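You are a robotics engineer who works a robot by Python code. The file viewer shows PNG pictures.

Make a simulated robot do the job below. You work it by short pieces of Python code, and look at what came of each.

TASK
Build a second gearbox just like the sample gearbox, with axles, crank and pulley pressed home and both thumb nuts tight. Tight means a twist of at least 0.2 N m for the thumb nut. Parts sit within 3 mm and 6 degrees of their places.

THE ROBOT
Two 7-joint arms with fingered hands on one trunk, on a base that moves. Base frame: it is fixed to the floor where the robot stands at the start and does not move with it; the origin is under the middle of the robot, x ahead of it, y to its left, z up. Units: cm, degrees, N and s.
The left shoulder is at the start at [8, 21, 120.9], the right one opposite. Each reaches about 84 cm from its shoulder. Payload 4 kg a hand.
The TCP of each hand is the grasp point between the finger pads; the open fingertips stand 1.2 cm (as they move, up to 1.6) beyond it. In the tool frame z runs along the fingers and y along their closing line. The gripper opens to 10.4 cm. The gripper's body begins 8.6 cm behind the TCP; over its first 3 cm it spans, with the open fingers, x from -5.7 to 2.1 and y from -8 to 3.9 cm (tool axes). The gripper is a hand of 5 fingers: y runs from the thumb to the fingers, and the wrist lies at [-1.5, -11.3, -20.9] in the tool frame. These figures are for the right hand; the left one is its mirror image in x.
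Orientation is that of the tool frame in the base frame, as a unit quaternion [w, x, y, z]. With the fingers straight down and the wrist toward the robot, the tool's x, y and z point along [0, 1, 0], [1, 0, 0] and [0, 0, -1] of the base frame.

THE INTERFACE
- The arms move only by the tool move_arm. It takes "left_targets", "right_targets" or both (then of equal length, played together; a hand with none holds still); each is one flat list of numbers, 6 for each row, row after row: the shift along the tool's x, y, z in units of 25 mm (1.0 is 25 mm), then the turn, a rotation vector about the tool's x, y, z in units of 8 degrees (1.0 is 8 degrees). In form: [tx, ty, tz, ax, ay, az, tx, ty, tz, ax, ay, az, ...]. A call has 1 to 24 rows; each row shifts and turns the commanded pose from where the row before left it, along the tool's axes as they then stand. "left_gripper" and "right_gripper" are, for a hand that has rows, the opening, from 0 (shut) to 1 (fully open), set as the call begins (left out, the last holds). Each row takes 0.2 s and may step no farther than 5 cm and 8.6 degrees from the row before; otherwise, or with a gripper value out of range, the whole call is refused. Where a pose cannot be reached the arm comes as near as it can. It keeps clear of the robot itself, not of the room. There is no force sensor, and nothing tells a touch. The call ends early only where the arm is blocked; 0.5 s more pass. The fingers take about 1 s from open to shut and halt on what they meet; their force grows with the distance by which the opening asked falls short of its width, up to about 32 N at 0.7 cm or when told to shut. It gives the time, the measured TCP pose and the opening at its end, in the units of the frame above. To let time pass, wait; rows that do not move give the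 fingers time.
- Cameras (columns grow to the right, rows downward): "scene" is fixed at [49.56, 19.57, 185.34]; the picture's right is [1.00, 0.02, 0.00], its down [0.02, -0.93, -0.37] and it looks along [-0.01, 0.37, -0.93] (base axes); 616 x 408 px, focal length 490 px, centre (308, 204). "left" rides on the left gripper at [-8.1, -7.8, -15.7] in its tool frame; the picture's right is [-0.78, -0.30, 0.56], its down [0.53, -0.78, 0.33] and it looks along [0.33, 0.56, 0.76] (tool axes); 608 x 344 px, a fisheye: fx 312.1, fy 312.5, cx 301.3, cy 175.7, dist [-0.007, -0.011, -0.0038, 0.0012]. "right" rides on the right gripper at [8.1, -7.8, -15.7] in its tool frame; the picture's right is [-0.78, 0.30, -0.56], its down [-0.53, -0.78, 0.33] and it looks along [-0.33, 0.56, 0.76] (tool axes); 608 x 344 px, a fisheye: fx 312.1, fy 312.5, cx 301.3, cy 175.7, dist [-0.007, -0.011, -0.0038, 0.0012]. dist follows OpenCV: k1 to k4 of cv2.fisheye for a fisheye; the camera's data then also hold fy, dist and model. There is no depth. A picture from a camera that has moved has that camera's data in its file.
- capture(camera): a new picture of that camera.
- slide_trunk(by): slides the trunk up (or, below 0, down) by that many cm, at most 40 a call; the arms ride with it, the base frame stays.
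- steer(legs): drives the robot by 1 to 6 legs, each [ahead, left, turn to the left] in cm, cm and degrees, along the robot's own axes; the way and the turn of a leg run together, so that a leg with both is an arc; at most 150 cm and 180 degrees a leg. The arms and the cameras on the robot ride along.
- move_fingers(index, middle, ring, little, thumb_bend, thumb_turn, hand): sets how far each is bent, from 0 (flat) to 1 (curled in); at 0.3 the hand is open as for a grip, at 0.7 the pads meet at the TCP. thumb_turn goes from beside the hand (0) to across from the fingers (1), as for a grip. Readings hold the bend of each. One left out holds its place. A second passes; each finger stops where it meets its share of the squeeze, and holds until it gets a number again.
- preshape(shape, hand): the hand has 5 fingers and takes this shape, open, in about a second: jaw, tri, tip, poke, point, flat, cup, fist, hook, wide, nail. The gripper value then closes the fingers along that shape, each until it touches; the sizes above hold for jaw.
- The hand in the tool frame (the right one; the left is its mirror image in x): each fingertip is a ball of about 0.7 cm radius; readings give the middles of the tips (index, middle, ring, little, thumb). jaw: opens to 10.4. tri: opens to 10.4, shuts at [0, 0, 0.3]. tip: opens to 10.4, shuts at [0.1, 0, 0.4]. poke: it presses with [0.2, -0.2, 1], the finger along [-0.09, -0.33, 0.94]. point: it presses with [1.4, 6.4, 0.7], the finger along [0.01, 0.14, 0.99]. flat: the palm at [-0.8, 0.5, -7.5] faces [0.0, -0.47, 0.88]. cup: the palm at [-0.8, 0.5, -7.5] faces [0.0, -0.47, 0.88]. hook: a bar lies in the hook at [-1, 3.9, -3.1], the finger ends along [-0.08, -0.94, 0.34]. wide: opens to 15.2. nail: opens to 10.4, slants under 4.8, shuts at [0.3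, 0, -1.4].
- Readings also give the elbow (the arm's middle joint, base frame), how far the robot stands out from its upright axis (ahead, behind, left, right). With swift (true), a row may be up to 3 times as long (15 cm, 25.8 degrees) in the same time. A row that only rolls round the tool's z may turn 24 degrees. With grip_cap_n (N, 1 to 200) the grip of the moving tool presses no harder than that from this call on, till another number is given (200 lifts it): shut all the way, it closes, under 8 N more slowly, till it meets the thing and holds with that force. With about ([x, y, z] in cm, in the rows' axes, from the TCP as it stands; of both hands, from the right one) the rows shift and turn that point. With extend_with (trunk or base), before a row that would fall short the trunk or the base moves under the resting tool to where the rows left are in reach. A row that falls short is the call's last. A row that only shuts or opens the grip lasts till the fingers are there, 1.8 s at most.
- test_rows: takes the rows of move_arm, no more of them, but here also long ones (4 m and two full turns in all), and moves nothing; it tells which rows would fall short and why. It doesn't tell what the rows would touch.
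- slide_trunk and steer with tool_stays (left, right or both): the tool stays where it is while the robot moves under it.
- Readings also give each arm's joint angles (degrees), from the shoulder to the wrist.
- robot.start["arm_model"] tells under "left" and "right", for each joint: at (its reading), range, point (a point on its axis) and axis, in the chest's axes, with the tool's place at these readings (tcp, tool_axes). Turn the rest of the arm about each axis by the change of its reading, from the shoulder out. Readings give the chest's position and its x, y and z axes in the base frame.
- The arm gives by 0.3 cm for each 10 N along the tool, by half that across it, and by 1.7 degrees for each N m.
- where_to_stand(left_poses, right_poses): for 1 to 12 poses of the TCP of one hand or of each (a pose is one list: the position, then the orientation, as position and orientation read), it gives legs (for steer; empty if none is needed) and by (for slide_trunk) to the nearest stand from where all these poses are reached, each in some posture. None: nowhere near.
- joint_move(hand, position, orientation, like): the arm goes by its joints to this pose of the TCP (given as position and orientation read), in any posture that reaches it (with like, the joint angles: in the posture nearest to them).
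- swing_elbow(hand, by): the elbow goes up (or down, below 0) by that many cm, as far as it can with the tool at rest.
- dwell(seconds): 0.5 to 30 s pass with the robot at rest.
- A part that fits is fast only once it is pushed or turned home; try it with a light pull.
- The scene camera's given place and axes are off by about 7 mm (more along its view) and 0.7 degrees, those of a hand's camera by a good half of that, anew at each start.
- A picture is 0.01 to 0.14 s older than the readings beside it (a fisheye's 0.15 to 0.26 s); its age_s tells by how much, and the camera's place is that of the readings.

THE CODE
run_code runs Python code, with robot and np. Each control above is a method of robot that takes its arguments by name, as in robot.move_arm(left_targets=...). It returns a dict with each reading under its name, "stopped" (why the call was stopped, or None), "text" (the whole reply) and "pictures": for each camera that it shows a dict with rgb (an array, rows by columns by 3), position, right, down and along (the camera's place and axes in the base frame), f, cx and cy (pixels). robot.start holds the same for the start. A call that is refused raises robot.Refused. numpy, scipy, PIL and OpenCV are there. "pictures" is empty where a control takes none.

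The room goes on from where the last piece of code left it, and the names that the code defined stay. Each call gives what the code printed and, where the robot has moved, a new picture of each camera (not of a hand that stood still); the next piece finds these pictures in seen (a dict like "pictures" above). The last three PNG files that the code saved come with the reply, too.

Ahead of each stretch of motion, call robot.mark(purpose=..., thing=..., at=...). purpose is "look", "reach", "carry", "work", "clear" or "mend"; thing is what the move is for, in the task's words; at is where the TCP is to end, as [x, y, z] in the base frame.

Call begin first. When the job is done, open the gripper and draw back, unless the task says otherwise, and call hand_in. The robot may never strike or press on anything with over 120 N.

Request:
begin()

```text
The code runs in /workdir/runs/start0.
time_s: 0.0
left_position: [23.07, 66.27, 110.32]
left_orientation: [0.0, 0.707, 0.707, -0.001]
left_finger_gap: 10.35
left_shape: jaw
left_bend: [0.3, 0.3, 0.3, 0.3, 0.3, 0.97]
left_fingertips: [[-0.51, 5.81, 0.28], [1.09, 5.94, 0.41], [2.79, 5.98, 0.03], [4.3, 5.63, -1.89], [-0.04, -5.9, 0.2]]
left_joint angles: [99.7, 72.4, -25.5, 66.9, 70.3, -111.4, -47.2]
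left_elbow: [2.6, 48.4, 110.12]
right_position: [54.8, 7.44, 107.49]
right_orientation: [0.0, 0.707, 0.707, -0.001]
right_finger_gap: 10.35
right_shape: jaw
right_bend: [0.3, 0.3, 0.3, 0.3, 0.3, 0.97]
right_fingertips: [[0.63, 5.86, 0.28], [-1.13, 5.9, 0.37], [-2.82, 5.89, -0.04], [-4.34, 5.65, -1.92], [0.01, -5.93, 0.18]]
right_joint angles: [-35.3, 61.9, -2.9, 76.0, -19.7, -106.2, 26.5]
right_elbow: [28.99, -6.08, 104.86]
trunk travel left (down, up): [-58.4, 25.6]
robot x, y, heading: [0.03, 0.24, -0.1]
stands out: [62.4, 27.0, 72.8, 29.7]
chest position: [0.26, 0.26, 120.86]
chest axes: [[1.0, 0.0, -0.0018], [0.0, 1.0, -0.0023], [0.0018, 0.0023, 1.0]]
at 0 s; pictures: scene, right, left
```

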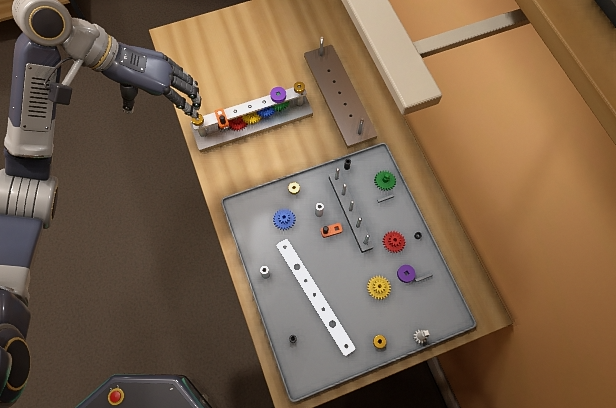

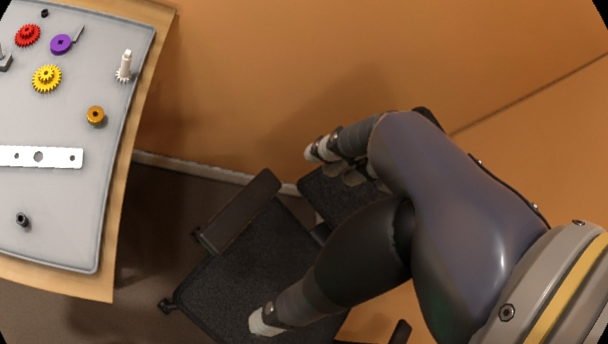

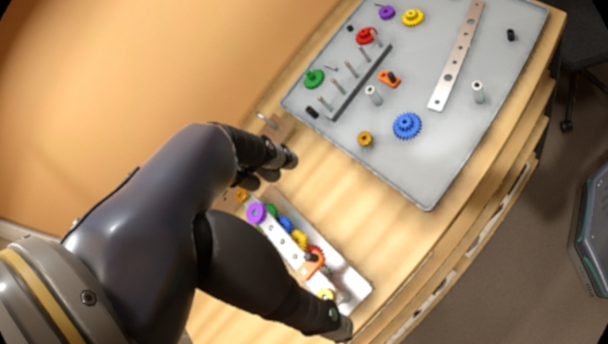

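```python
import cv2, os, json, pickle
from PIL import Image
print(os.getcwd())
st=robot.start
print(st.keys())
for k,v in st.items():
    if k not in('pictures',): print(k, v if k!='text' else '')
for c,p in st['pictures'].items():
    print(c,{k:v for k,v in p.items() if k!='rgb'})
def crop(img,x0,y0,x1,y1,s,name):
    im=Image.fromarray(img[y0:y1,x0:x1]).resize((int((x1-x0)*s),int((y1-y0)*s)),Image.BICUBIC)
    im.save(name)
S0=st['pictures']['scene']['rgb']
crop(S0,180,20,400,170,6,'a.png')
crop(S0,215,135,490,408,4.5,'b.png')
crop(st['pictures']['left']['rgb'],200,0,560,344,3.5,'c.png')
```

```text
/workdir/runs/start0
dict_keys(['stopped', 'text', 'time_s', 'left_position', 'left_orientation', 'left_finger_gap', 'left_shape', 'left_bend', 'left_fingertips', 'left_joint angles', 'left_elbow', 'right_position', 'right_orientation', 'right_finger_gap', 'right_shape', 'right_bend', 'right_fingertips', 'right_joint angles', 'right_elbow', 'trunk travel left (down, up)', 'robot x, y, heading', 'stands out', 'chest position', 'chest axes', 'pictures', 'arm_model'])
stopped None
text 
time_s 0.0
left_position [23.07, 66.27, 110.32]
left_orientation [0.0, 0.707, 0.707, -0.001]
left_finger_gap 10.35
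left_shape jaw
left_bend [0.3, 0.3, 0.3, 0.3, 0.3, 0.97]
left_fingertips [[-0.51, 5.81, 0.28], [1.09, 5.94, 0.41], [2.79, 5.98, 0.03], [4.3, 5.63, -1.89], [-0.04, -5.9, 0.2]]
left_joint angles [99.7, 72.4, -25.5, 66.9, 70.3, -111.4, -47.2]
left_elbow [2.6, 48.4, 110.12]
right_position [54.8, 7.44, 107.49]
right_orientation [0.0, 0.707, 0.707, -0.001]
right_finger_gap 10.35
right_shape jaw
right_bend [0.3, 0.3, 0.3, 0.3, 0.3, 0.97]
right_fingertips [[0.63, 5.86, 0.28], [-1.13, 5.9, 0.37], [-2.82, 5.89, -0.04], [-4.34, 5.65, -1.92], [0.01, -5.93, 0.18]]
right_joint angles [-35.3, 61.9, -2.9, 76.0, -19.7, -106.2, 26.5]
right_elbow [28.99, -6.08, 104.86]
trunk travel left (down, up) [-58.4, 25.6]
robot x, y, heading [0.03, 0.24, -0.1]
stands out [62.4, 27.0, 72.8, 29.7]
chest position [0.26, 0.26, 120.86]
chest axes [[1.0, 0.0, -0.0018], [0.0, 1.0, -0.0023], [0.0018, 0.0023, 1.0]]
arm_model {'left': {'at': [99.7, 72.44, -25.49, 66.87, 70.32, -111.41, -47.22], 'range': [[-107.0, 107.0], [-66.0, 124.0], [-147.0, 147.0], [2.0, 147.0], [-164.0, 164.0], [-115.0, 115.0], [-172.0, 172.0]], 'point': [[7.77, 20.7, 7.07], [7.78, 20.72, 0.07], [6.34, 29.19, -2.63], [2.23, 48.26, -10.65], [5.54, 53.33, -2.94], [11.32, 67.23, 10.83], [15.55, 67.25, 5.25]], 'axis': [[-0.0018, -0.0023, 1.0], [0.9857, 0.1684, 0.0022], [0.16, -0.9405, 0.2999], [0.9124, 0.025, -0.4085], [-0.2836, -0.6811, -0.675], [0.5852, -0.6806, 0.4409], [-0.6038, -0.0027, 0.7971]], 'slides': [False, False, False, False, False, False, False], 'tcp': [22.72, 65.8, -10.07], 'tool_axes': [[-0.0001, 1.0, 0.0033], [1.0, 0.0001, 0.0025], [0.0025, 0.0033, -1.0]]}, 'right': {'at': [-35.3, 61.95, -2.93, 75.95, -19.68, -106.22, 26.47], 'range': [[-107.0, 107.0], [-66.0, 124.0], [-147.0, 147.0], [2.0, 147.0], [-164.0, 164.0], [-115.0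, 115.0], [-172.0, 172.0]], 'point': [[7.77, -21.29, 6.97], [7.78, -21.28, -0.03], [14.27, -16.68, -4.24], [28.71, -6.57, -15.83], [32.44, -3.32, -7.36], [42.98, 5.37, 7.79], [47.21, 5.38, 2.21]], 'axis': [[0.0018, 0.0023, -1.0], [0.5779, -0.8161, -0.0008], [0.7211, 0.5111, -0.4678], [0.5967, -0.8012, 0.0444], [0.5166, 0.4259, 0.7428], [0.3551, -0.896, 0.2668], [0.6038, 0.0019, -0.7971]], 'slides': [False, False, False, False, False, False, False], 'tcp': [54.38, 6.92, -13.1], 'tool_axes': [[0.0002, 1.0, 0.0026], [1.0, -0.0002, 0.0025], [0.0025, 0.0026, -1.0]]}}
scene {'position': array([ 49.56,  19.57, 185.34]), 'right': array([0.9998, 0.0207, 0.    ]), 'down': array([ 0.0192, -0.9269, -0.3748]), 'along': array([-0.0077,  0.3747, -0.9271]), 'f': 489.6, 'cx': 308.0, 'cy': 204.0, 'age_s': 0.032}
right {'position': array([ 47.01,  15.72, 123.22]), 'right': array([ 0.2954, -0.7752,  0.5585]), 'down': array([-0.7774, -0.5348, -0.3312]), 'along': array([ 0.5554, -0.3364, -0.7606]), 'f': 312.1, 'cx': 301.3, 'cy': 175.7, 'fy': 312.5, 'dist': array([-0.007 , -0.011 , -0.0038,  0.0012]), 'model': 'fisheye', 'age_s': 0.223}
left {'position': array([ 15.36,  58.27, 126.09]), 'right': array([-0.2974, -0.7763, -0.5558]), 'down': array([-0.777 ,  0.5351, -0.3317]), 'along': array([ 0.5549,  0.3332, -0.7623]), 'f': 312.1, 'cx': 301.3, 'cy': 175.7, 'fy': 312.5, 'dist': array([-0.007 , -0.011 , -0.0038,  0.0012]), 'model': 'fisheye', 'age_s': 0.213}
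at 0 s; pictures: a.png, b.png, c.png
```

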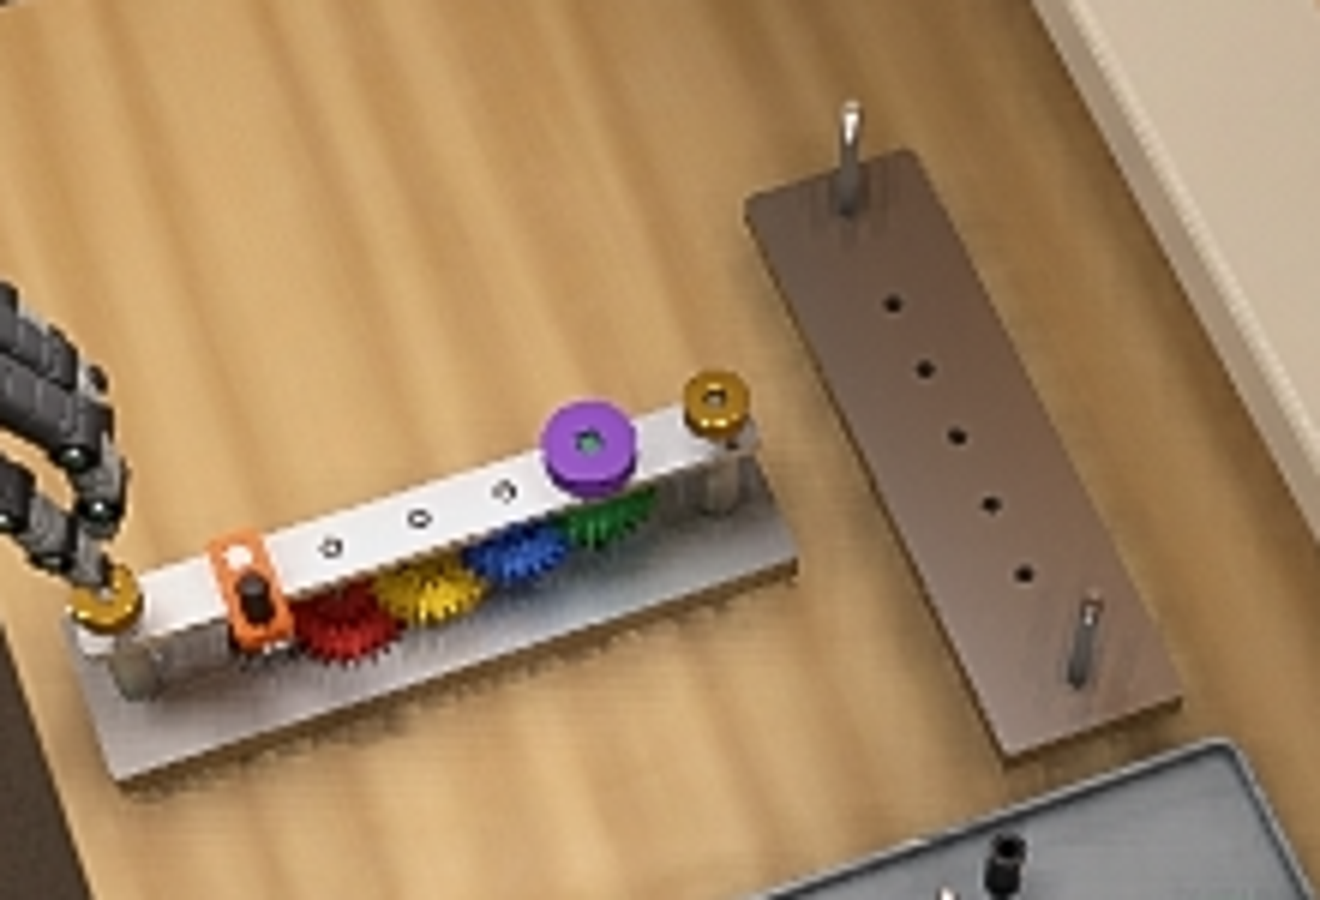

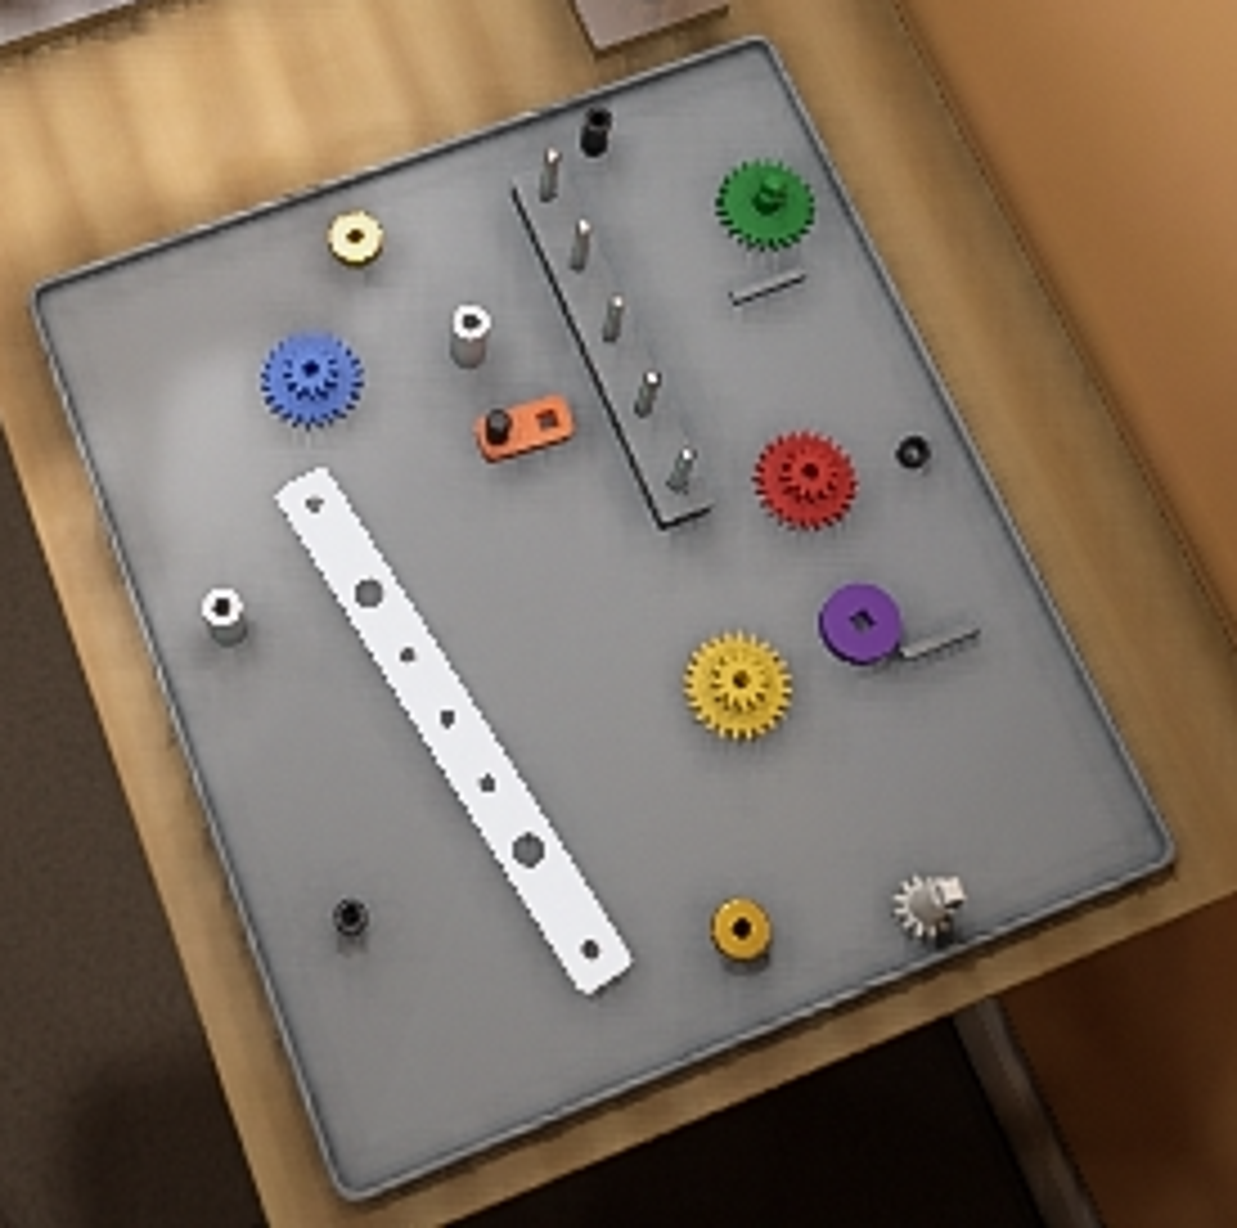

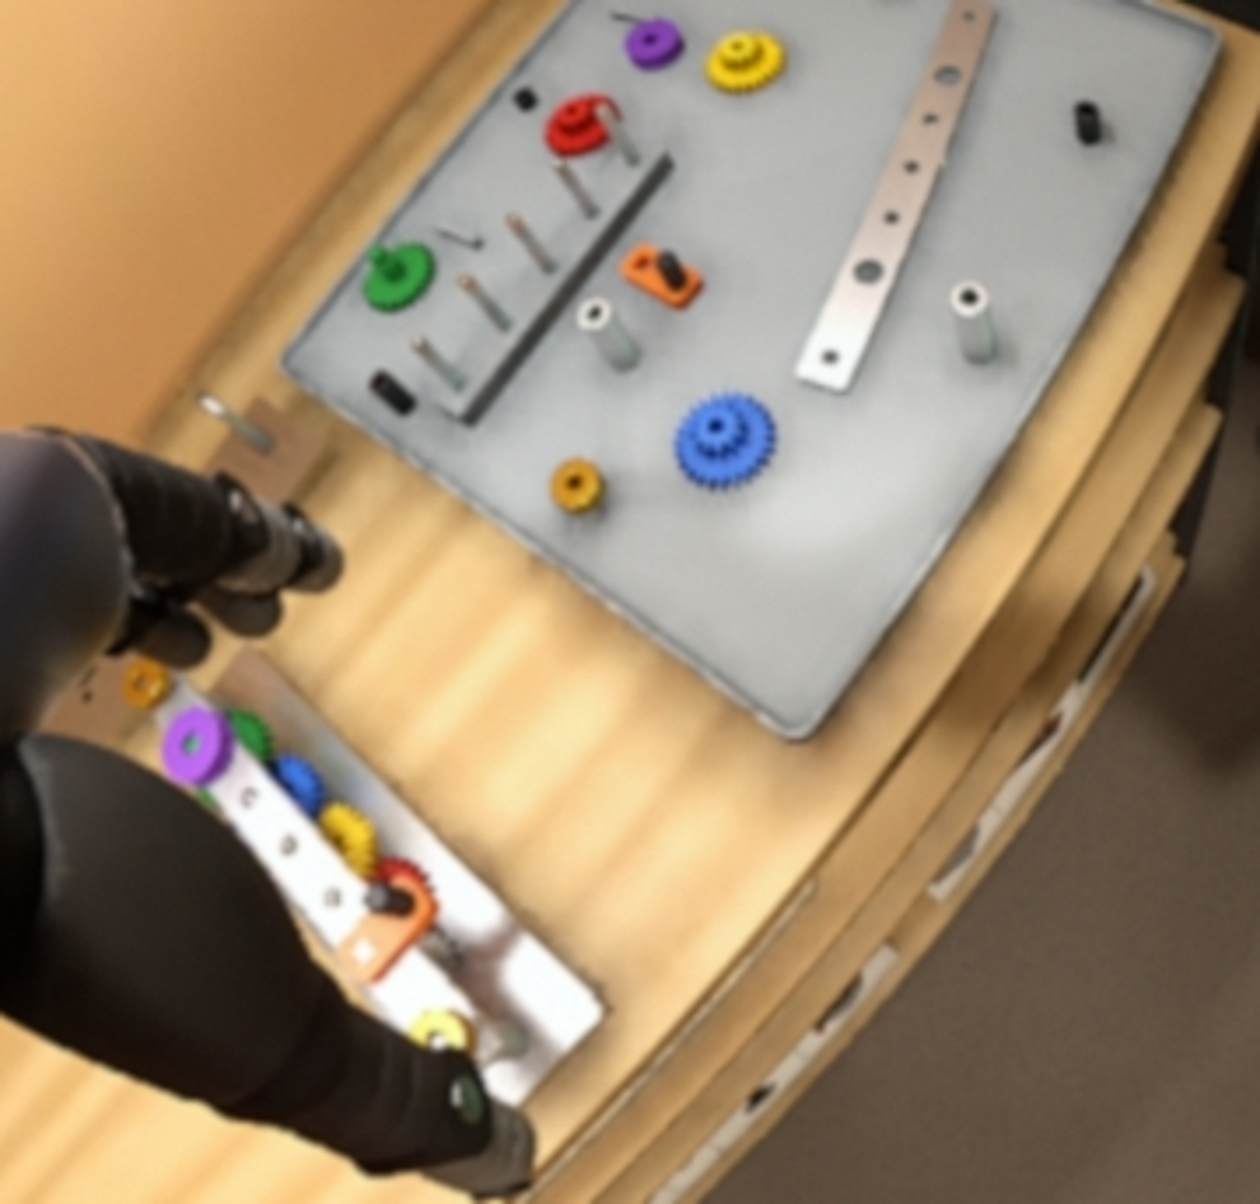

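```python
from scipy.spatial.transform import Rotation as Rot
from scipy.optimize import least_squares
np.set_printoptions(precision=3,suppress=True,linewidth=160)
def camR(p): 
    M=np.array([p['right'],p['down'],p['along']],float).T
    u,s,vt=np.linalg.svd(M); return u@vt
def proj(p,X):
    X=np.atleast_2d(np.array(X,float)); c=(X-p['position'])@camR(p)
    if p.get('model')=='fisheye':
        r=np.hypot(c[:,0],c[:,1]); th=np.arctan2(r,c[:,2]); k=p['dist']
        td=th*(1+k[0]*th**2+k[1]*th**4+k[2]*th**6+k[3]*th**8)
        s=td/np.maximum(r,1e-9)
        return np.stack([p['cx']+p['f']*c[:,0]*s,p['cy']+p['fy']*c[:,1]*s],1)
    return np.stack([p['cx']+p['f']*c[:,0]/c[:,2],p['cy']+p['f']*c[:,1]/c[:,2]],1)
def ray(p,uv):
    u,v=uv
    if p.get('model')=='fisheye':
        a=(u-p['cx'])/p['f']; b=(v-p['cy'])/p['fy']; td=np.hypot(a,b); k=p['dist']; th=td
        for i in range(30): th=td/(1+k[0]*th**2+k[1]*th**4+k[2]*th**6+k[3]*th**8)
        d=np.array([a/max(td,1e-9)*np.sin(th),b/max(td,1e-9)*np.sin(th),np.cos(th)])
    else:
        d=np.array([(u-p['cx'])/p['f'],(v-p['cy'])/p['f'],1.]); d/=np.linalg.norm(d)
    return camR(p)@d
def atz(p,uv,z):
    d=ray(p,uv); return p['position']+d*(z-p['position'][2])/d[2]
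def tri(obs):
    A=np.zeros((3,3));b=np.zeros(3)
    for p,uv in obs:
        d=ray(p,uv); M=np.eye(3)-np.outer(d,d); A+=M; b+=M@p['position']
    X=np.linalg.solve(A,b)
    return X,[np.round(proj(p,X)[0]-uv,1) for p,uv in obs]
P0=st['pictures']
crop(P0['right']['rgb'],0,0,200,320,4,'a.png')
def cs(x,y): return (215+(x+.5)/4.5-.5,135+(y+.5)/4.5-.5)
def cl(x,y): return (200+(x+.5)/3.5-.5,(y+.5)/3.5-.5)
for n,a,b in [('plate h0',(314,504),(830,357)),('plate h1',(369,593),(868,271)),('h2',(407,654),(891,217)),('h3',(447,718),(911,166)),('h5',(528,849),(947,76)),('h6',(590,949),(968,16)),('post1',(471,321),(594,314)),('post2',(222,607),(968,297)),('nut1',(355,236),(574,482)),('blue',(311,369),(716,427)),('trayc',(38,293),(795,738))]:
    print(n,*tri([(P0['scene'],cs(*a)),(P0['left'],cl(*b))]))
```

```text
plate h0 [43.634 50.533 83.16 ] [array([-0.7,  1. ]), array([-1.6, -0.1])]
plate h1 [46.421 46.21  83.123] [array([-0.7,  1. ]), array([-1.5, -0.1])]
h2 [48.289 43.301 83.13 ] [array([-0.7,  1. ]), array([-1.5, -0.1])]
h3 [50.236 40.356 83.069] [array([-0.7,  0.9]), array([-1.2, -0.1])]
h5 [54.034 34.48  82.908] [array([-0.7,  0.8]), array([-1.1, -0.1])]
h6 [56.846 30.156 82.92 ] [array([-0.6,  0.7]), array([-0.9, -0.1])]
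post1 [51.045 58.692 86.601] [array([-0.7,  1.6]), array([-2.3,  0.1])]
post2 [39.832 44.543 86.665] [array([-0.6,  0.7]), array([-1.3, -0.1])]
nut1 [45.225 64.048 84.329] [array([-0.7,  1.6]), array([-2.4,  0.2])]
blue [43.284 57.    84.293] [array([-0.7,  1.3]), array([-2.,  0.])]
trayc [29.37  61.18  83.287] [array([-0.8,  1.1]), array([-2.1, -0.2])]
at 0 s; pictures: a.png
```

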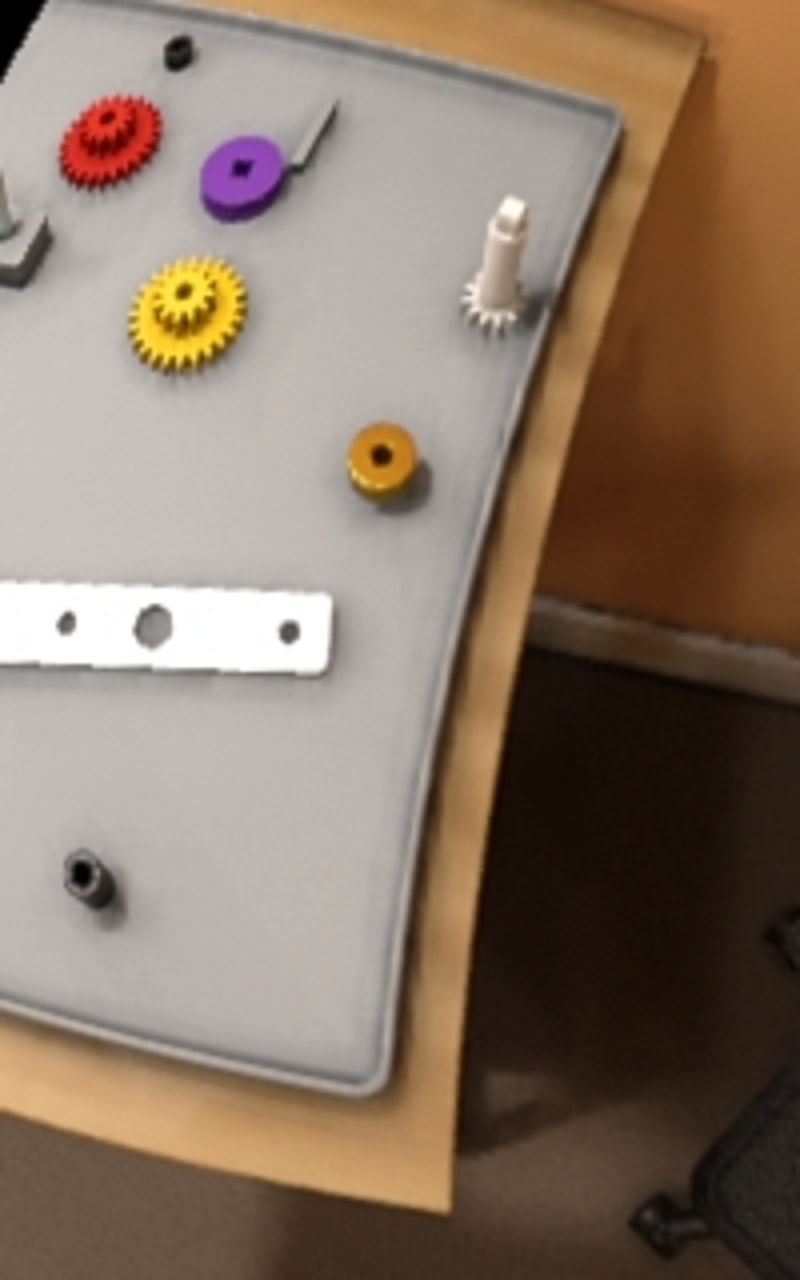

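```python
def ca(x,y): return (180+(x+.5)/6-.5,20+(y+.5)/6-.5)
def cr(x,y): return ((x+.5)/4-.5,(y+.5)/4-.5)
sc=P0['scene']
for n,a,b in [('h4',(487,783),(66,623)),('h5',(528,849),(153,626)),('h6',(590,949),(289,631)),('nut2',(741,929),(381,455)),('yellow',(740,680),(184,291)),('red',(810,470),(107,118)),('purple',(861,620),(242,168)),('sp',(350,915),(82,873)),('sp2',(914,450),(179,44)),('white',(950,888),(514,205))]:
    print(n,*tri([(sc,cs(*a)),(P0['right'],cr(*b))]))
print('base holes')
for a in [(848,208),(893,303),(925,369),(957,436),(991,504),(1024,574),(1077,683)]:
    print(atz(sc,ca(*a),83.4))
print('corners')
for a in [(745,197),(912,148),(1182,697),(1005,757)]: print(atz(sc,ca(*a),83.4))
print('sample')
for a in [(105,595),(237,553),(331,547),(419,518),(504,491),(590,441),(715,397)]: print(atz(sc,ca(*a),87.5))
for a in [(118,780),(797,560)]: print(atz(sc,ca(*a),83.4))
print('table')
for a in [(149,31),(273,406),(513,325),(340,0)]: print(atz(sc,a,82.5))
print('rack')
for a in [(549,195),(580,265),(611,337),(645,412),(679,487)]: print(atz(sc,cs(*a),84))
print('shelf',atz(sc,(404,112),115),atz(sc,(441,97),115))
crop(S0,300,0,616,200,4,'a.png')
```

```text
h4 [53.034 37.707 80.693] [array([3.3, 1.4]), array([-4. ,  2.8])]
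h5 [54.944 34.521 81.143] [array([3.3, 2. ]), array([-4.6,  2.4])]
h6 [57.621 29.821 82.247] [array([3. , 2.8]), array([-5.4,  1.3])]
nut2 [64.072 30.562 84.211] [array([2.5, 3.1]), array([-5.2,  0.2])]
yellow [64.691 42.044 83.401] [array([3.2, 2.4]), array([-4.8,  1.3])]
red [68.518 52.531 83.162] [array([3.3, 2.1]), array([-4.3,  1.4])]
purple [70.58  45.055 82.994] [array([3.2, 2.7]), array([-4.8,  0.8])]
sp [46.729 31.751 80.228] [array([3.2, 0.7]), array([-3. ,  3.7])]
sp2 [73.687 53.703 82.851] [array([3.2, 2.3]), array([-4.3,  0.9])]
white [72.334 31.805 88.942] [array([2.5, 3.8]), array([-5.5, -0.7])]
base holes
[ 51.163 102.225  83.4  ]
[53.11  97.343 83.4  ]
[54.459 94.036 83.4  ]
[55.782 90.746 83.4  ]
[57.159 87.476 83.4  ]
[58.467 84.177 83.4  ]
[60.514 79.176 83.4  ]
corners
[ 46.751 102.713  83.4  ]
[ 53.888 105.466  83.4  ]
[64.666 78.626 83.4  ]
[57.622 75.783 83.4  ]
sample
[22.591 79.898 87.5  ]
[27.522 81.896 87.5  ]
[31.156 82.244 87.5  ]
[34.494 83.638 87.5  ]
[37.747 84.949 87.5  ]
[41.02  87.348 87.5  ]
[45.905 89.529 87.5  ]
[22.858 74.041 83.4  ]
[49.289 84.647 83.4  ]
table
[  5.665 109.577  82.5  ]
[42.783 18.696 82.5  ]
[91.477 35.131 82.5  ]
[ 56.179 121.254  82.5  ]
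rack
[55.109 67.075 84.   ]
[56.656 63.245 84.   ]
[58.161 59.406 84.   ]
[59.771 55.515 84.   ]
[61.339 51.727 84.   ]
shelf [ 64.725  64.971 115.   ] [ 71.171  68.082 115.   ]
at 0 s; pictures: a.png
```

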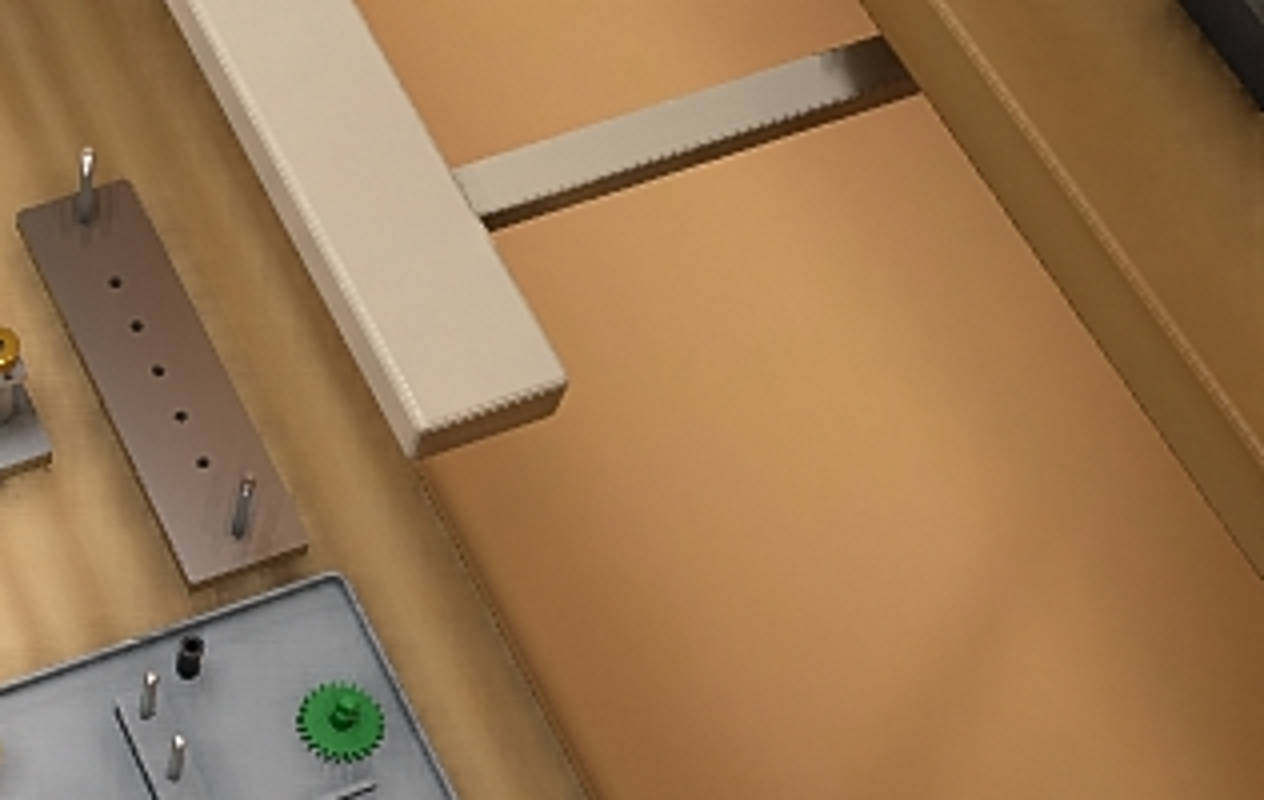

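```python
AM=st['arm_model']
def fk(hand,q):
    m=AM[hand]; R=np.eye(3); t=np.zeros(3); pts=[]
    for i in range(7):
        a=np.array(m['axis'][i]);a=a/np.linalg.norm(a);p=np.array(m['point'][i])
        pts.append(R@p+t)
        Ri=Rot.from_rotvec(a*np.radians(q[i]-m['at'][i])).as_matrix()
        t=t+R@(p-Ri@p); R=R@Ri
    return R@np.array(m['tcp'])+t, R@np.array(m['tool_axes']).T, pts
def ik(hand,p,R,q0,w=0.002):
    rg=np.array(AM[hand]['range'])
    def f(q):
        a,B,_=fk(hand,q)
        return np.r_[a-p,20*Rot.from_matrix(R.T@B).as_rotvec(),w*(q-q0)]
    s=least_squares(f,np.clip(q0,rg[:,0]+2.1,rg[:,1]-2.1),bounds=(rg[:,0]+2,rg[:,1]-2),max_nfev=60)
    return s.x,np.linalg.norm(s.fun[:6])
TH=np.radians(22.0)
EU=np.array([np.cos(TH),np.sin(TH),0]);EV=np.array([-np.sin(TH),np.cos(TH),0]);EZ=np.array([0,0,1.])
RB=np.array([EU,EV,EZ]).T
def W(u,v=None,z=None):
    if v is None: u,v,z=u
    return RB@np.array([u,v,z],float)
def B(p): return np.array(p,float)@RB
RD=np.array([[0,1,0],[1,0,0],[0,0,-1.]]).T
def Rz(d): return Rot.from_euler('z',d,degrees=True).as_matrix()
def Rdown(yaw): return RB@Rz(yaw)@RD
items=dict(nut1=(45.2,64),nut2=(64,30.6),blue=(43.3,57),post1=(51,58.7),post2=(39.8,44.5),plate=(50.2,40.4),yellow=(64.7,42),red=(68.5,52.5),pulley=(70.6,45),spM=(46.7,31.7),spS=(73.7,53.7),white=(72.3,31.8),rack0=(55.1,67.1),rack4=(61.3,51.7),studA=(51.2,102.2),studB=(60.5,79.2),hole2=(55.8,90.7))
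items['green']=atz(sc,cs(766,205),83.5)[:2];items['spL']=atz(sc,cs(594,145),83)[:2];items['crank']=atz(sc,cs(525,428),83.5)[:2]
for k,v in items.items(): print(k,B([v[0],v[1],0])[:2])
for a in [(149,31),(273,406),(513,325),(340,0)]: print(B(atz(sc,a,82.5)))
def quat(R): q=Rot.from_matrix(R).as_quat(); return [q[3],q[0],q[1],q[2]]
q0=np.array(st['right_joint angles'])
print(fk('right',q0)[2])
for (ru,rv,cz) in [(16,58,120.9),(16,58,112),(16,62,112)]:
    print(ru,rv,cz)
    for k,v in items.items():
        b=B([v[0],v[1],0]); s=''
        for yaw in (-60,-30,0,30,60,90):
            q,e=ik('right',np.array([b[0]-ru,b[1]-rv,85-cz]),Rz(yaw)@RD,q0)
            s+=' %5.1f'%e
        print(k.ljust(7),s)
```

```text
nut1 [65.884 42.408]
nut2 [70.803  4.397]
blue [61.5   36.629]
post1 [69.276 35.321]
post2 [53.572 26.35 ]
plate [61.679 18.653]
yellow [75.722 14.705]
red [83.179 23.017]
pulley [82.316 15.276]
spM [55.175 11.898]
spS [88.45  22.181]
white [78.948  2.4  ]
rack0 [76.224 41.573]
rack4 [76.204 24.972]
studA [85.757 75.578]
studB [85.763 50.769]
hole2 [85.714 63.193]
green [86.442 37.313]
spL [79.694 43.775]
crank [70.529 30.547]
[46.3   99.476 82.5  ]
[46.672  1.308 82.5  ]
[97.977 -1.695 82.5  ]
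[97.511 91.38  82.5  ]
[array([  7.77, -21.29,   6.97]), array([  7.78, -21.28,  -0.03]), array([ 14.267, -16.682,  -4.247]), array([ 28.698,  -6.577, -15.852]), array([32.431, -3.331, -7.382]), array([42.977,  5.351,  7.768]), array([47.208,  5.361,  2.189])]
16 58 120.9
nut1       0.0   0.0   0.0   0.0   0.0   0.0
nut2       0.0   0.0   0.0   0.0   1.6   4.6
blue       0.0   0.0   0.0   0.0   0.0   0.0
post1      0.0   0.0   0.0   0.0   0.0   0.0
post2      0.0   0.0   0.0   0.0   0.0   0.0
plate      0.0   0.0   0.0   0.0   0.0   0.0
yellow     0.0   0.0   0.0   0.0   0.0   3.2
red        0.0   0.0   0.0   0.0   1.4   5.0
pulley     0.0   0.0   0.0   0.0   3.2   6.6
spM        0.0   0.0   0.0   0.0   0.0   0.0
spS        0.0   0.0   0.0   1.1   4.7   8.3
white      0.0   0.0   0.0   2.6   6.2   9.3
rack0      0.0   0.0   0.0   0.0   0.0   0.0
rack4      0.0   0.0   0.0   0.0   0.0   0.5
studA      9.8   6.3   3.6   2.9   4.4   7.5
studB      1.1   0.0   0.0   0.0   0.0   3.6
hole2      4.9   1.3   0.0   0.0   1.2   4.7
green      0.0   0.0   0.0   0.0   0.8   4.5
spL        0.0   0.0   0.0   0.0   0.0   0.0
crank      0.0   0.0   0.0   0.0   0.0   0.0
16 58 112
nut1       0.0   0.0   0.0   0.0   0.0   0.0
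nut2       0.0   0.0   0.0   0.0   0.6   3.7
blue       0.0   0.0   0.0   0.0   0.0   0.0
post1      0.0   0.0   0.0   0.0   0.0   0.0
post2      0.0   0.0   0.0   0.0   0.0   0.0
plate      0.0   0.0   0.0   0.0   0.0   0.0
yellow     0.0   0.0   0.0   0.0   0.0   2.3
red        0.0   0.0   0.0   0.0   0.4   4.1
pulley     0.0   0.0   0.0   0.0   2.2   5.7
spM        0.0   0.0   0.0   0.0   0.0   0.0
spS        0.0   0.0   0.0   0.1   3.7   7.4
white      0.0   0.0   0.0   1.5   5.3   8.5
rack0      0.0   0.0   0.0   0.0   0.0   0.0
rack4      0.0   0.0   0.0   0.0   0.0   0.0
studA      8.7   5.1   2.4   1.6   3.2   6.4
studB      0.1   0.0   0.0   0.0   0.0   2.6
hole2      3.8   0.3   0.0   0.0   0.1   3.7
green      0.0   0.0   0.0   0.0   0.0   3.5
spL        0.0   0.0   0.0   0.0   0.0   0.0
crank      0.0   0.0   0.0   0.0   0.0   0.0
16 62 112
nut1       0.0   0.0   0.0   0.0   0.0   0.0
nut2       0.0   0.0   0.0   0.0   2.5   5.5
blue       0.0   0.0   0.0   0.0   0.0   0.0
post1      0.0   0.0   0.0   0.0   0.0   0.0
post2      0.0   0.0   0.0   0.0   0.0   0.0
plate      0.0   0.0   0.0   0.0   0.0   0.0
yellow     0.0   0.0   0.0   0.0   0.3   3.7
red        0.0   0.0   0.0   0.0   1.5   5.1
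pulley     0.0   0.0   0.0   0.0   3.5   7.0
spM        0.0   0.0   0.0   0.0   0.0   0.0
spS        0.0   0.0   0.0   1.1   4.8   8.4
white      0.0   0.0   0.0   3.3   7.0  10.2
rack0      0.0   0.0   0.0   0.0   0.0   0.0
rack4      0.0   0.0   0.0   0.0   0.0   0.5
studA      7.1   3.4   0.8   0.2   2.0   5.4
studB      0.0   0.0   0.0   0.0   0.0   2.5
hole2      2.5   0.0   0.0   0.0   0.0   3.1
green      0.0   0.0   0.0   0.0   0.3   4.0
spL        0.0   0.0   0.0   0.0   0.0   0.0
crank      0.0   0.0   0.0   0.0   0.0   0.0
at 0 s; pictures: none, as the robot has not moved
```

```python
L0=P0['left']
im=cv2.resize(L0['rgb'],None,fx=3,fy=3,interpolation=cv2.INTER_CUBIC)
def drawline(im,p,pts,s,col,off=(0,0)):
    uv=(proj(p,pts)-np.array(off)+.5)*s-.5
    cv2.polylines(im,[np.round(uv).astype(np.int32)],False,col,1,cv2.LINE_AA)
for z,col in [(82.5,(255,0,0)),(60,(0,255,0)),(30,(0,0,255)),(0,(255,255,0))]:
    drawline(im,L0,[W(46.5,v,z) for v in np.linspace(0,100,30)],3,col)
for z in (0,25):
    drawline(im,L0,[[27*np.cos(a),27*np.sin(a),z] for a in np.linspace(-1,2,30)],3,(0,255,255))
Image.fromarray(im[:,900:]).save('a.png')
R0=P0['right']
im=cv2.resize(R0['rgb'],None,fx=2,fy=2,interpolation=cv2.INTER_CUBIC)
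im=(255*(im/255.)**0.6).astype(np.uint8)
Image.fromarray(im).save('b.png')
im=(255*(S0/255.)**0.6).astype(np.uint8)
crop(im,0,0,616,408,2,'c.png')
print(robot.where_to_stand(right_poses=[list(W(85.7,75.6,90))+quat(Rdown(0)),list(W(79,2.4,86))+quat(Rdown(-30))]))
```

```text
{'stopped': None, 'text': 'legs: [[0.0, 45.0, 0.0], [0.0, 0.0, 90.0]]\nby: -10.0', 'legs': [[0.0, 45.0, 0.0], [0.0, 0.0, 90.0]], 'by': -10.0, 'pictures': {}}
at 0 s; pictures: scene, a.png, b.png, c.png
```

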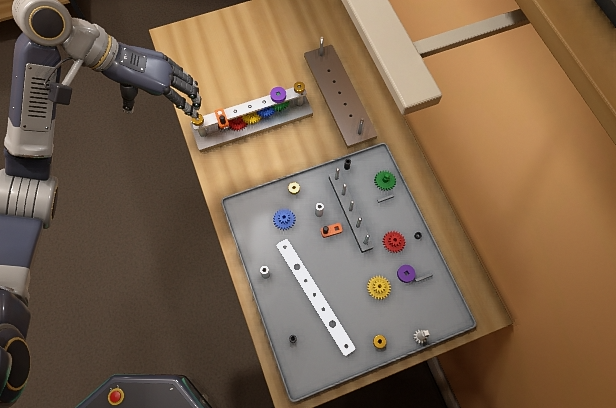

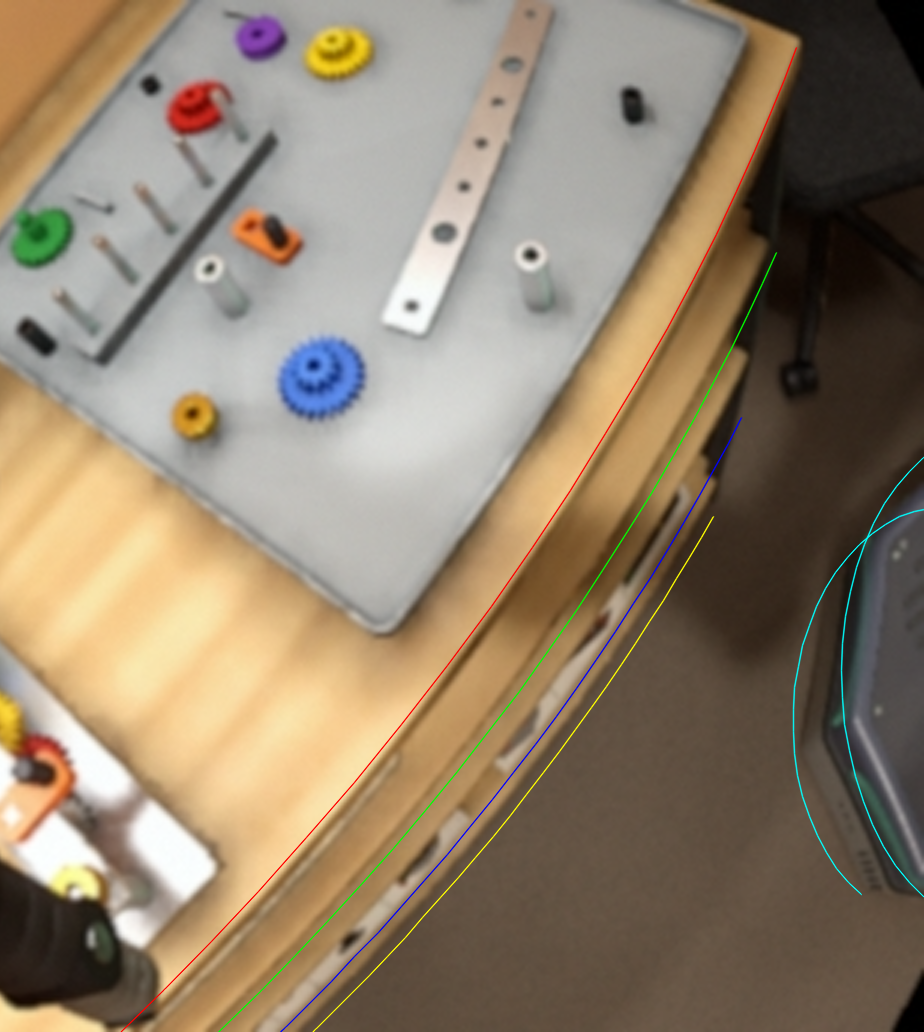

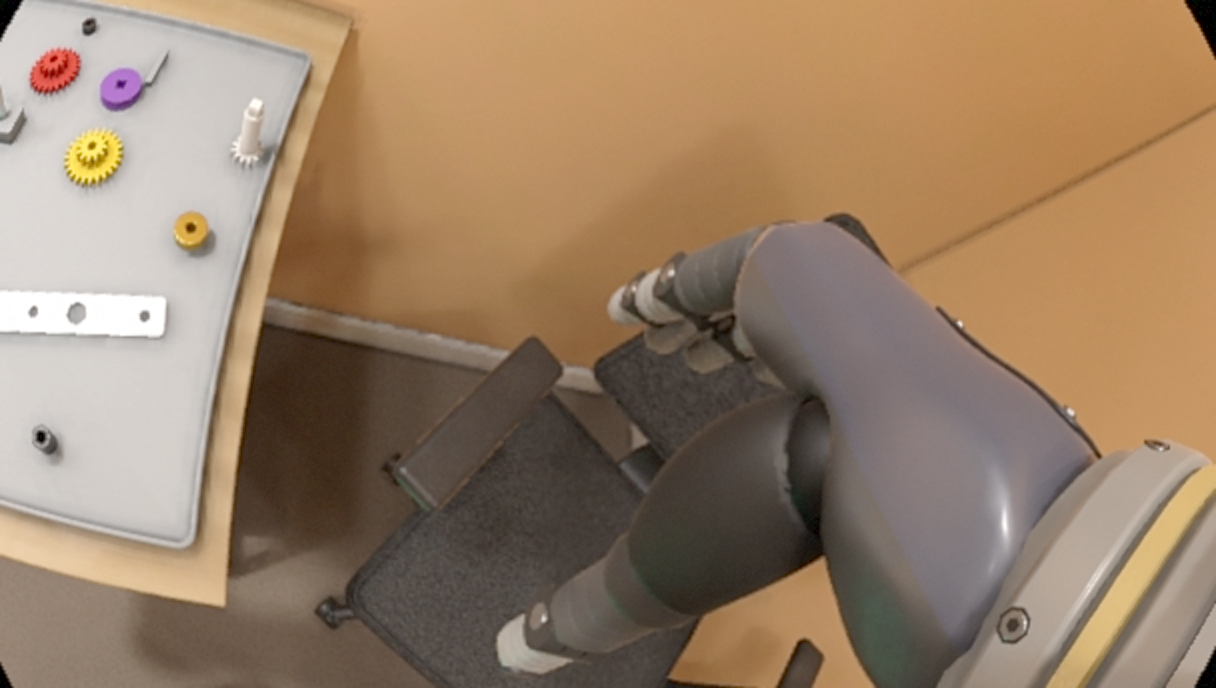

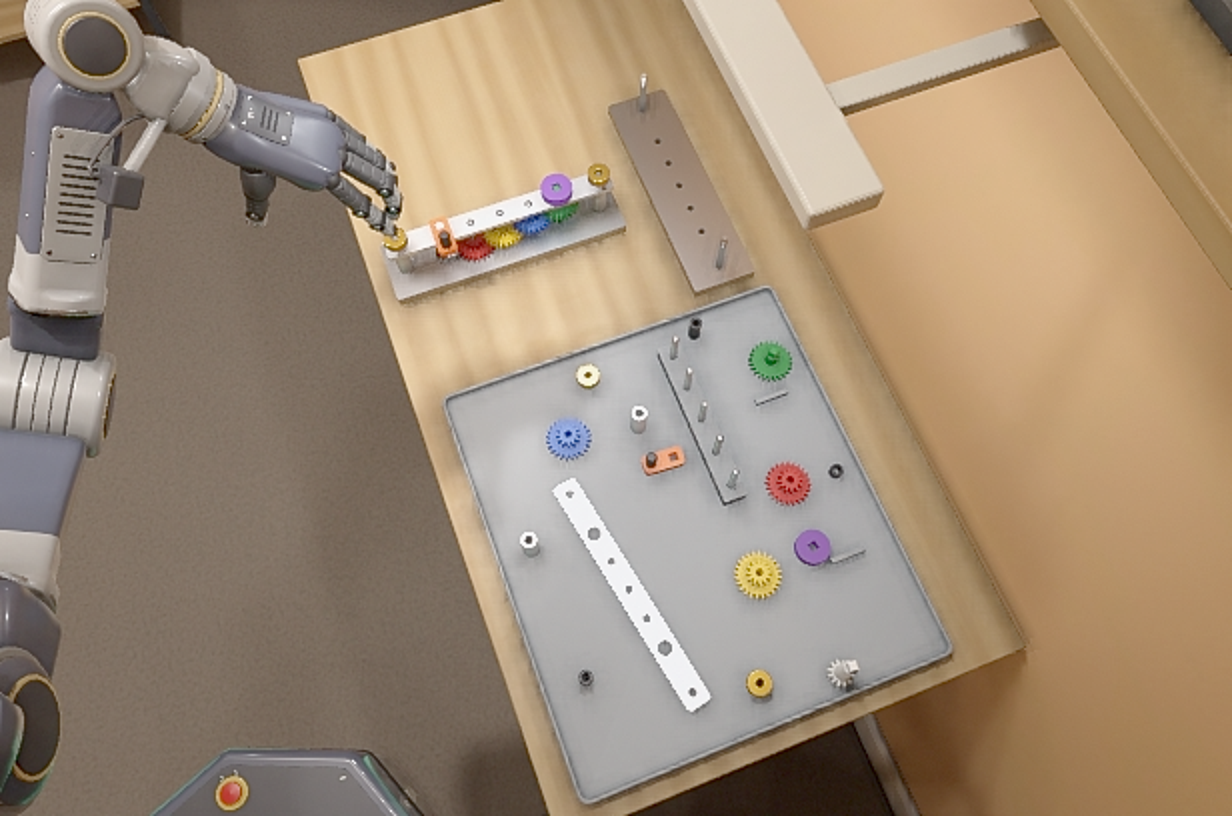

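```python
for z in (10,20,28):
    print(z,[atz(sc,a,z)[:2] for a in [(113,374),(184,374),(214,407)]],[atz(L0,a,z)[:2] for a in [(575,243),(586,182),(597,298)]])
print('wall',[B(atz(R0,(x/2,y/2),0)) for x,y in [(270,325),(590,392)]])
def reach(ru,rv,hd,cz,u,v,z,yaw,hand='right',q0=q0):
    p=Rz(-hd)@np.array([u-ru,v-rv,z-cz])
    return ik(hand,p,Rz(yaw-hd)@RD,q0)
for (ru,rv,hd,cz) in [(17,68,0,116),(15.5,64,20,116),(15.5,60,30,116),(15.5,60,30,120.9)]:
    print(ru,rv,hd,cz)
    for k in ['studA','studB','white','spS','spM','post2','nut2']:
        v=items[k]; b=B([v[0],v[1],0]); s=''
        for yaw in (-75,-50,-25,0,30,60,90):
            q,e=reach(ru,rv,hd,cz,b[0],b[1],89 if 'stud' in k else 85,yaw)
            s+=' %5.1f'%e
            if yaw==0: el=Rz(hd)@fk('right',q)[2][3]+[ru,rv,cz]; qq=q
        print(k.ljust(7),s,np.round(el),np.round(qq))
```

```text
10 [array([-16.656,  26.971]), array([ 7.389, 27.469]), array([18.506, 17.371])] [array([10.63, 22.46]), array([25.773,  5.655]), array([-12.002,  23.505])]
20 [array([-12.879,  26.549]), array([ 9.794, 27.019]), array([20.277, 17.496])] [array([11.038, 25.545]), array([24.876, 10.187]), array([-9.645, 26.499])]
28 [array([-9.858, 26.212]), array([11.718, 26.658]), array([21.694, 17.596])] [array([11.364, 28.012]), array([24.158, 13.813]), array([-7.76 , 28.895])]
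wall [array([100.099,  -5.217,   0.   ]), array([100.625, -83.243,   0.   ])]
17 68 0 116
studA      6.1   2.9   0.0   0.0   0.0   0.0   3.5 [ 49.  60. 103.] [-29.  69.  -1.  30. -18. -66.  32.]
studB      0.0   0.0   0.0   0.0   0.0   0.0   2.2 [48. 50. 97.] [ -7.  53.   7.  60.  -6. -76.  -0.]
white      0.8   0.0   0.4   2.5   6.1   9.7  12.6 [ 46.  27. 108.] [ 46.  78.  23.   4.   8. -54. -59.]
spS        1.3   0.0   0.0   0.0   2.7   6.4   9.8 [ 51.  35. 106.] [ 25.  75.  17.  12.   4. -54. -36.]
spM        0.0   0.0   0.0   0.0   0.0   0.0   0.0 [38. 36. 91.] [  41.   38.   32.   83.   16. -103.  -64.]
post2      0.0   0.0   0.0   0.0   0.0   0.0   0.0 [32. 46. 87.] [  18.   17.   39.  113.   20. -104.  -48.]
nut2       0.0   0.0   0.0   0.0   1.7   5.3   8.1 [ 44.  28. 102.] [ 46.  66.  22.  31.  11. -74. -60.]
15.5 64 20 116
studA      3.3   0.2   0.0   0.0   0.0   0.0   0.2 [50. 60. 98.] [-13.  58.   3.  51. -21. -77.  30.]
studB      0.0   0.0   0.0   0.0   0.0   0.0   0.0 [49. 52. 93.] [  7.  45.  15.  76. -10. -83.  -4.]
white      0.0   0.0   0.0   0.1   3.8   7.4  10.3 [ 49.  25. 108.] [ 70.  79.  24.   4.   8. -61. -62.]
spS        0.0   0.0   0.0   0.0   0.0   3.4   6.9 [54. 38. 99.] [ 42.  60.  20.  42.   4. -69. -38.]
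spM        0.0   0.0   0.0   0.0   0.0   0.0   0.0 [43. 36. 91.] [  62.   37.   39.   89.   14. -109.  -71.]
post2      0.0   0.0   0.0   0.0   0.1   3.0   0.0 [36. 47. 87.] [  33.   14.   53.  119.   24. -110.  -55.]
nut2       0.0   0.0   0.0   0.0   0.0   3.3   5.9 [48. 30. 99.] [ 66.  58.  27.  46.  10. -84. -64.]
15.5 60 30 116
studA      2.4   0.0   0.0   0.0   0.0   0.0   0.0 [51. 60. 97.] [ -7.  55.   5.  57. -24. -80.  30.]
studB      0.0   0.0   0.0   0.0   0.0   0.0   0.0 [50. 52. 92.] [ 12.  41.  19.  83. -12. -85.  -4.]
white      0.0   0.0   0.0   0.0   2.1   5.7   8.5 [ 52.  27. 103.] [ 76.  68.  25.  27.   8. -73. -62.]
spS        0.0   0.0   0.0   0.0   0.0   1.5   5.0 [55. 39. 97.] [ 48.  54.  24.  54.   3. -75. -38.]
spM        0.0   0.0   0.0   0.0   1.4   5.2   1.1 [46. 36. 90.] [  71.   35.   44.   94.   14. -113.  -74.]
post2      0.0   0.0   0.0   0.0   2.5   0.0   0.0 [37. 47. 86.] [  37.    9.   62.  124.   29. -111.  -56.]
nut2       0.0   0.0   0.0   0.0   0.0   1.7   4.3 [50. 30. 97.] [ 74.  54.  31.  56.   9. -89. -66.]
15.5 60 30 120.9
studA      2.8   0.0   0.0   0.0   0.0   0.0   0.0 [ 50.  59. 100.] [ -7.  51.   5.  54. -24. -73.  33.]
studB      0.0   0.0   0.0   0.0   0.0   0.0   0.0 [48. 51. 96.] [ 12.  36.  20.  81. -11. -78.  -3.]
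white      0.0   0.0   0.0   0.0   2.7   6.3   9.0 [ 52.  26. 107.] [ 78.  66.  25.  20.  10. -65. -65.]
spS        0.0   0.0   0.0   0.0   0.0   2.2   5.5 [ 54.  39. 100.] [ 49.  51.  24.  49.   5. -68. -40.]
spM        0.0   0.0   0.0   0.0   0.0   2.7   2.7 [44. 38. 94.] [  69.   30.   47.   90.   16. -105.  -78.]
post2      0.0   0.0   0.0   0.0   0.1   0.0   0.0 [29. 47. 91.] [ 30.  -6.  62. 119.  37. -94. -51.]
nut2       0.0   0.0   0.0   0.0   0.0   2.3   4.8 [ 49.  31. 101.] [ 74.  51.  31.  51.  10. -83. -69.]
at 0 s; pictures: none, as the robot has not moved
```

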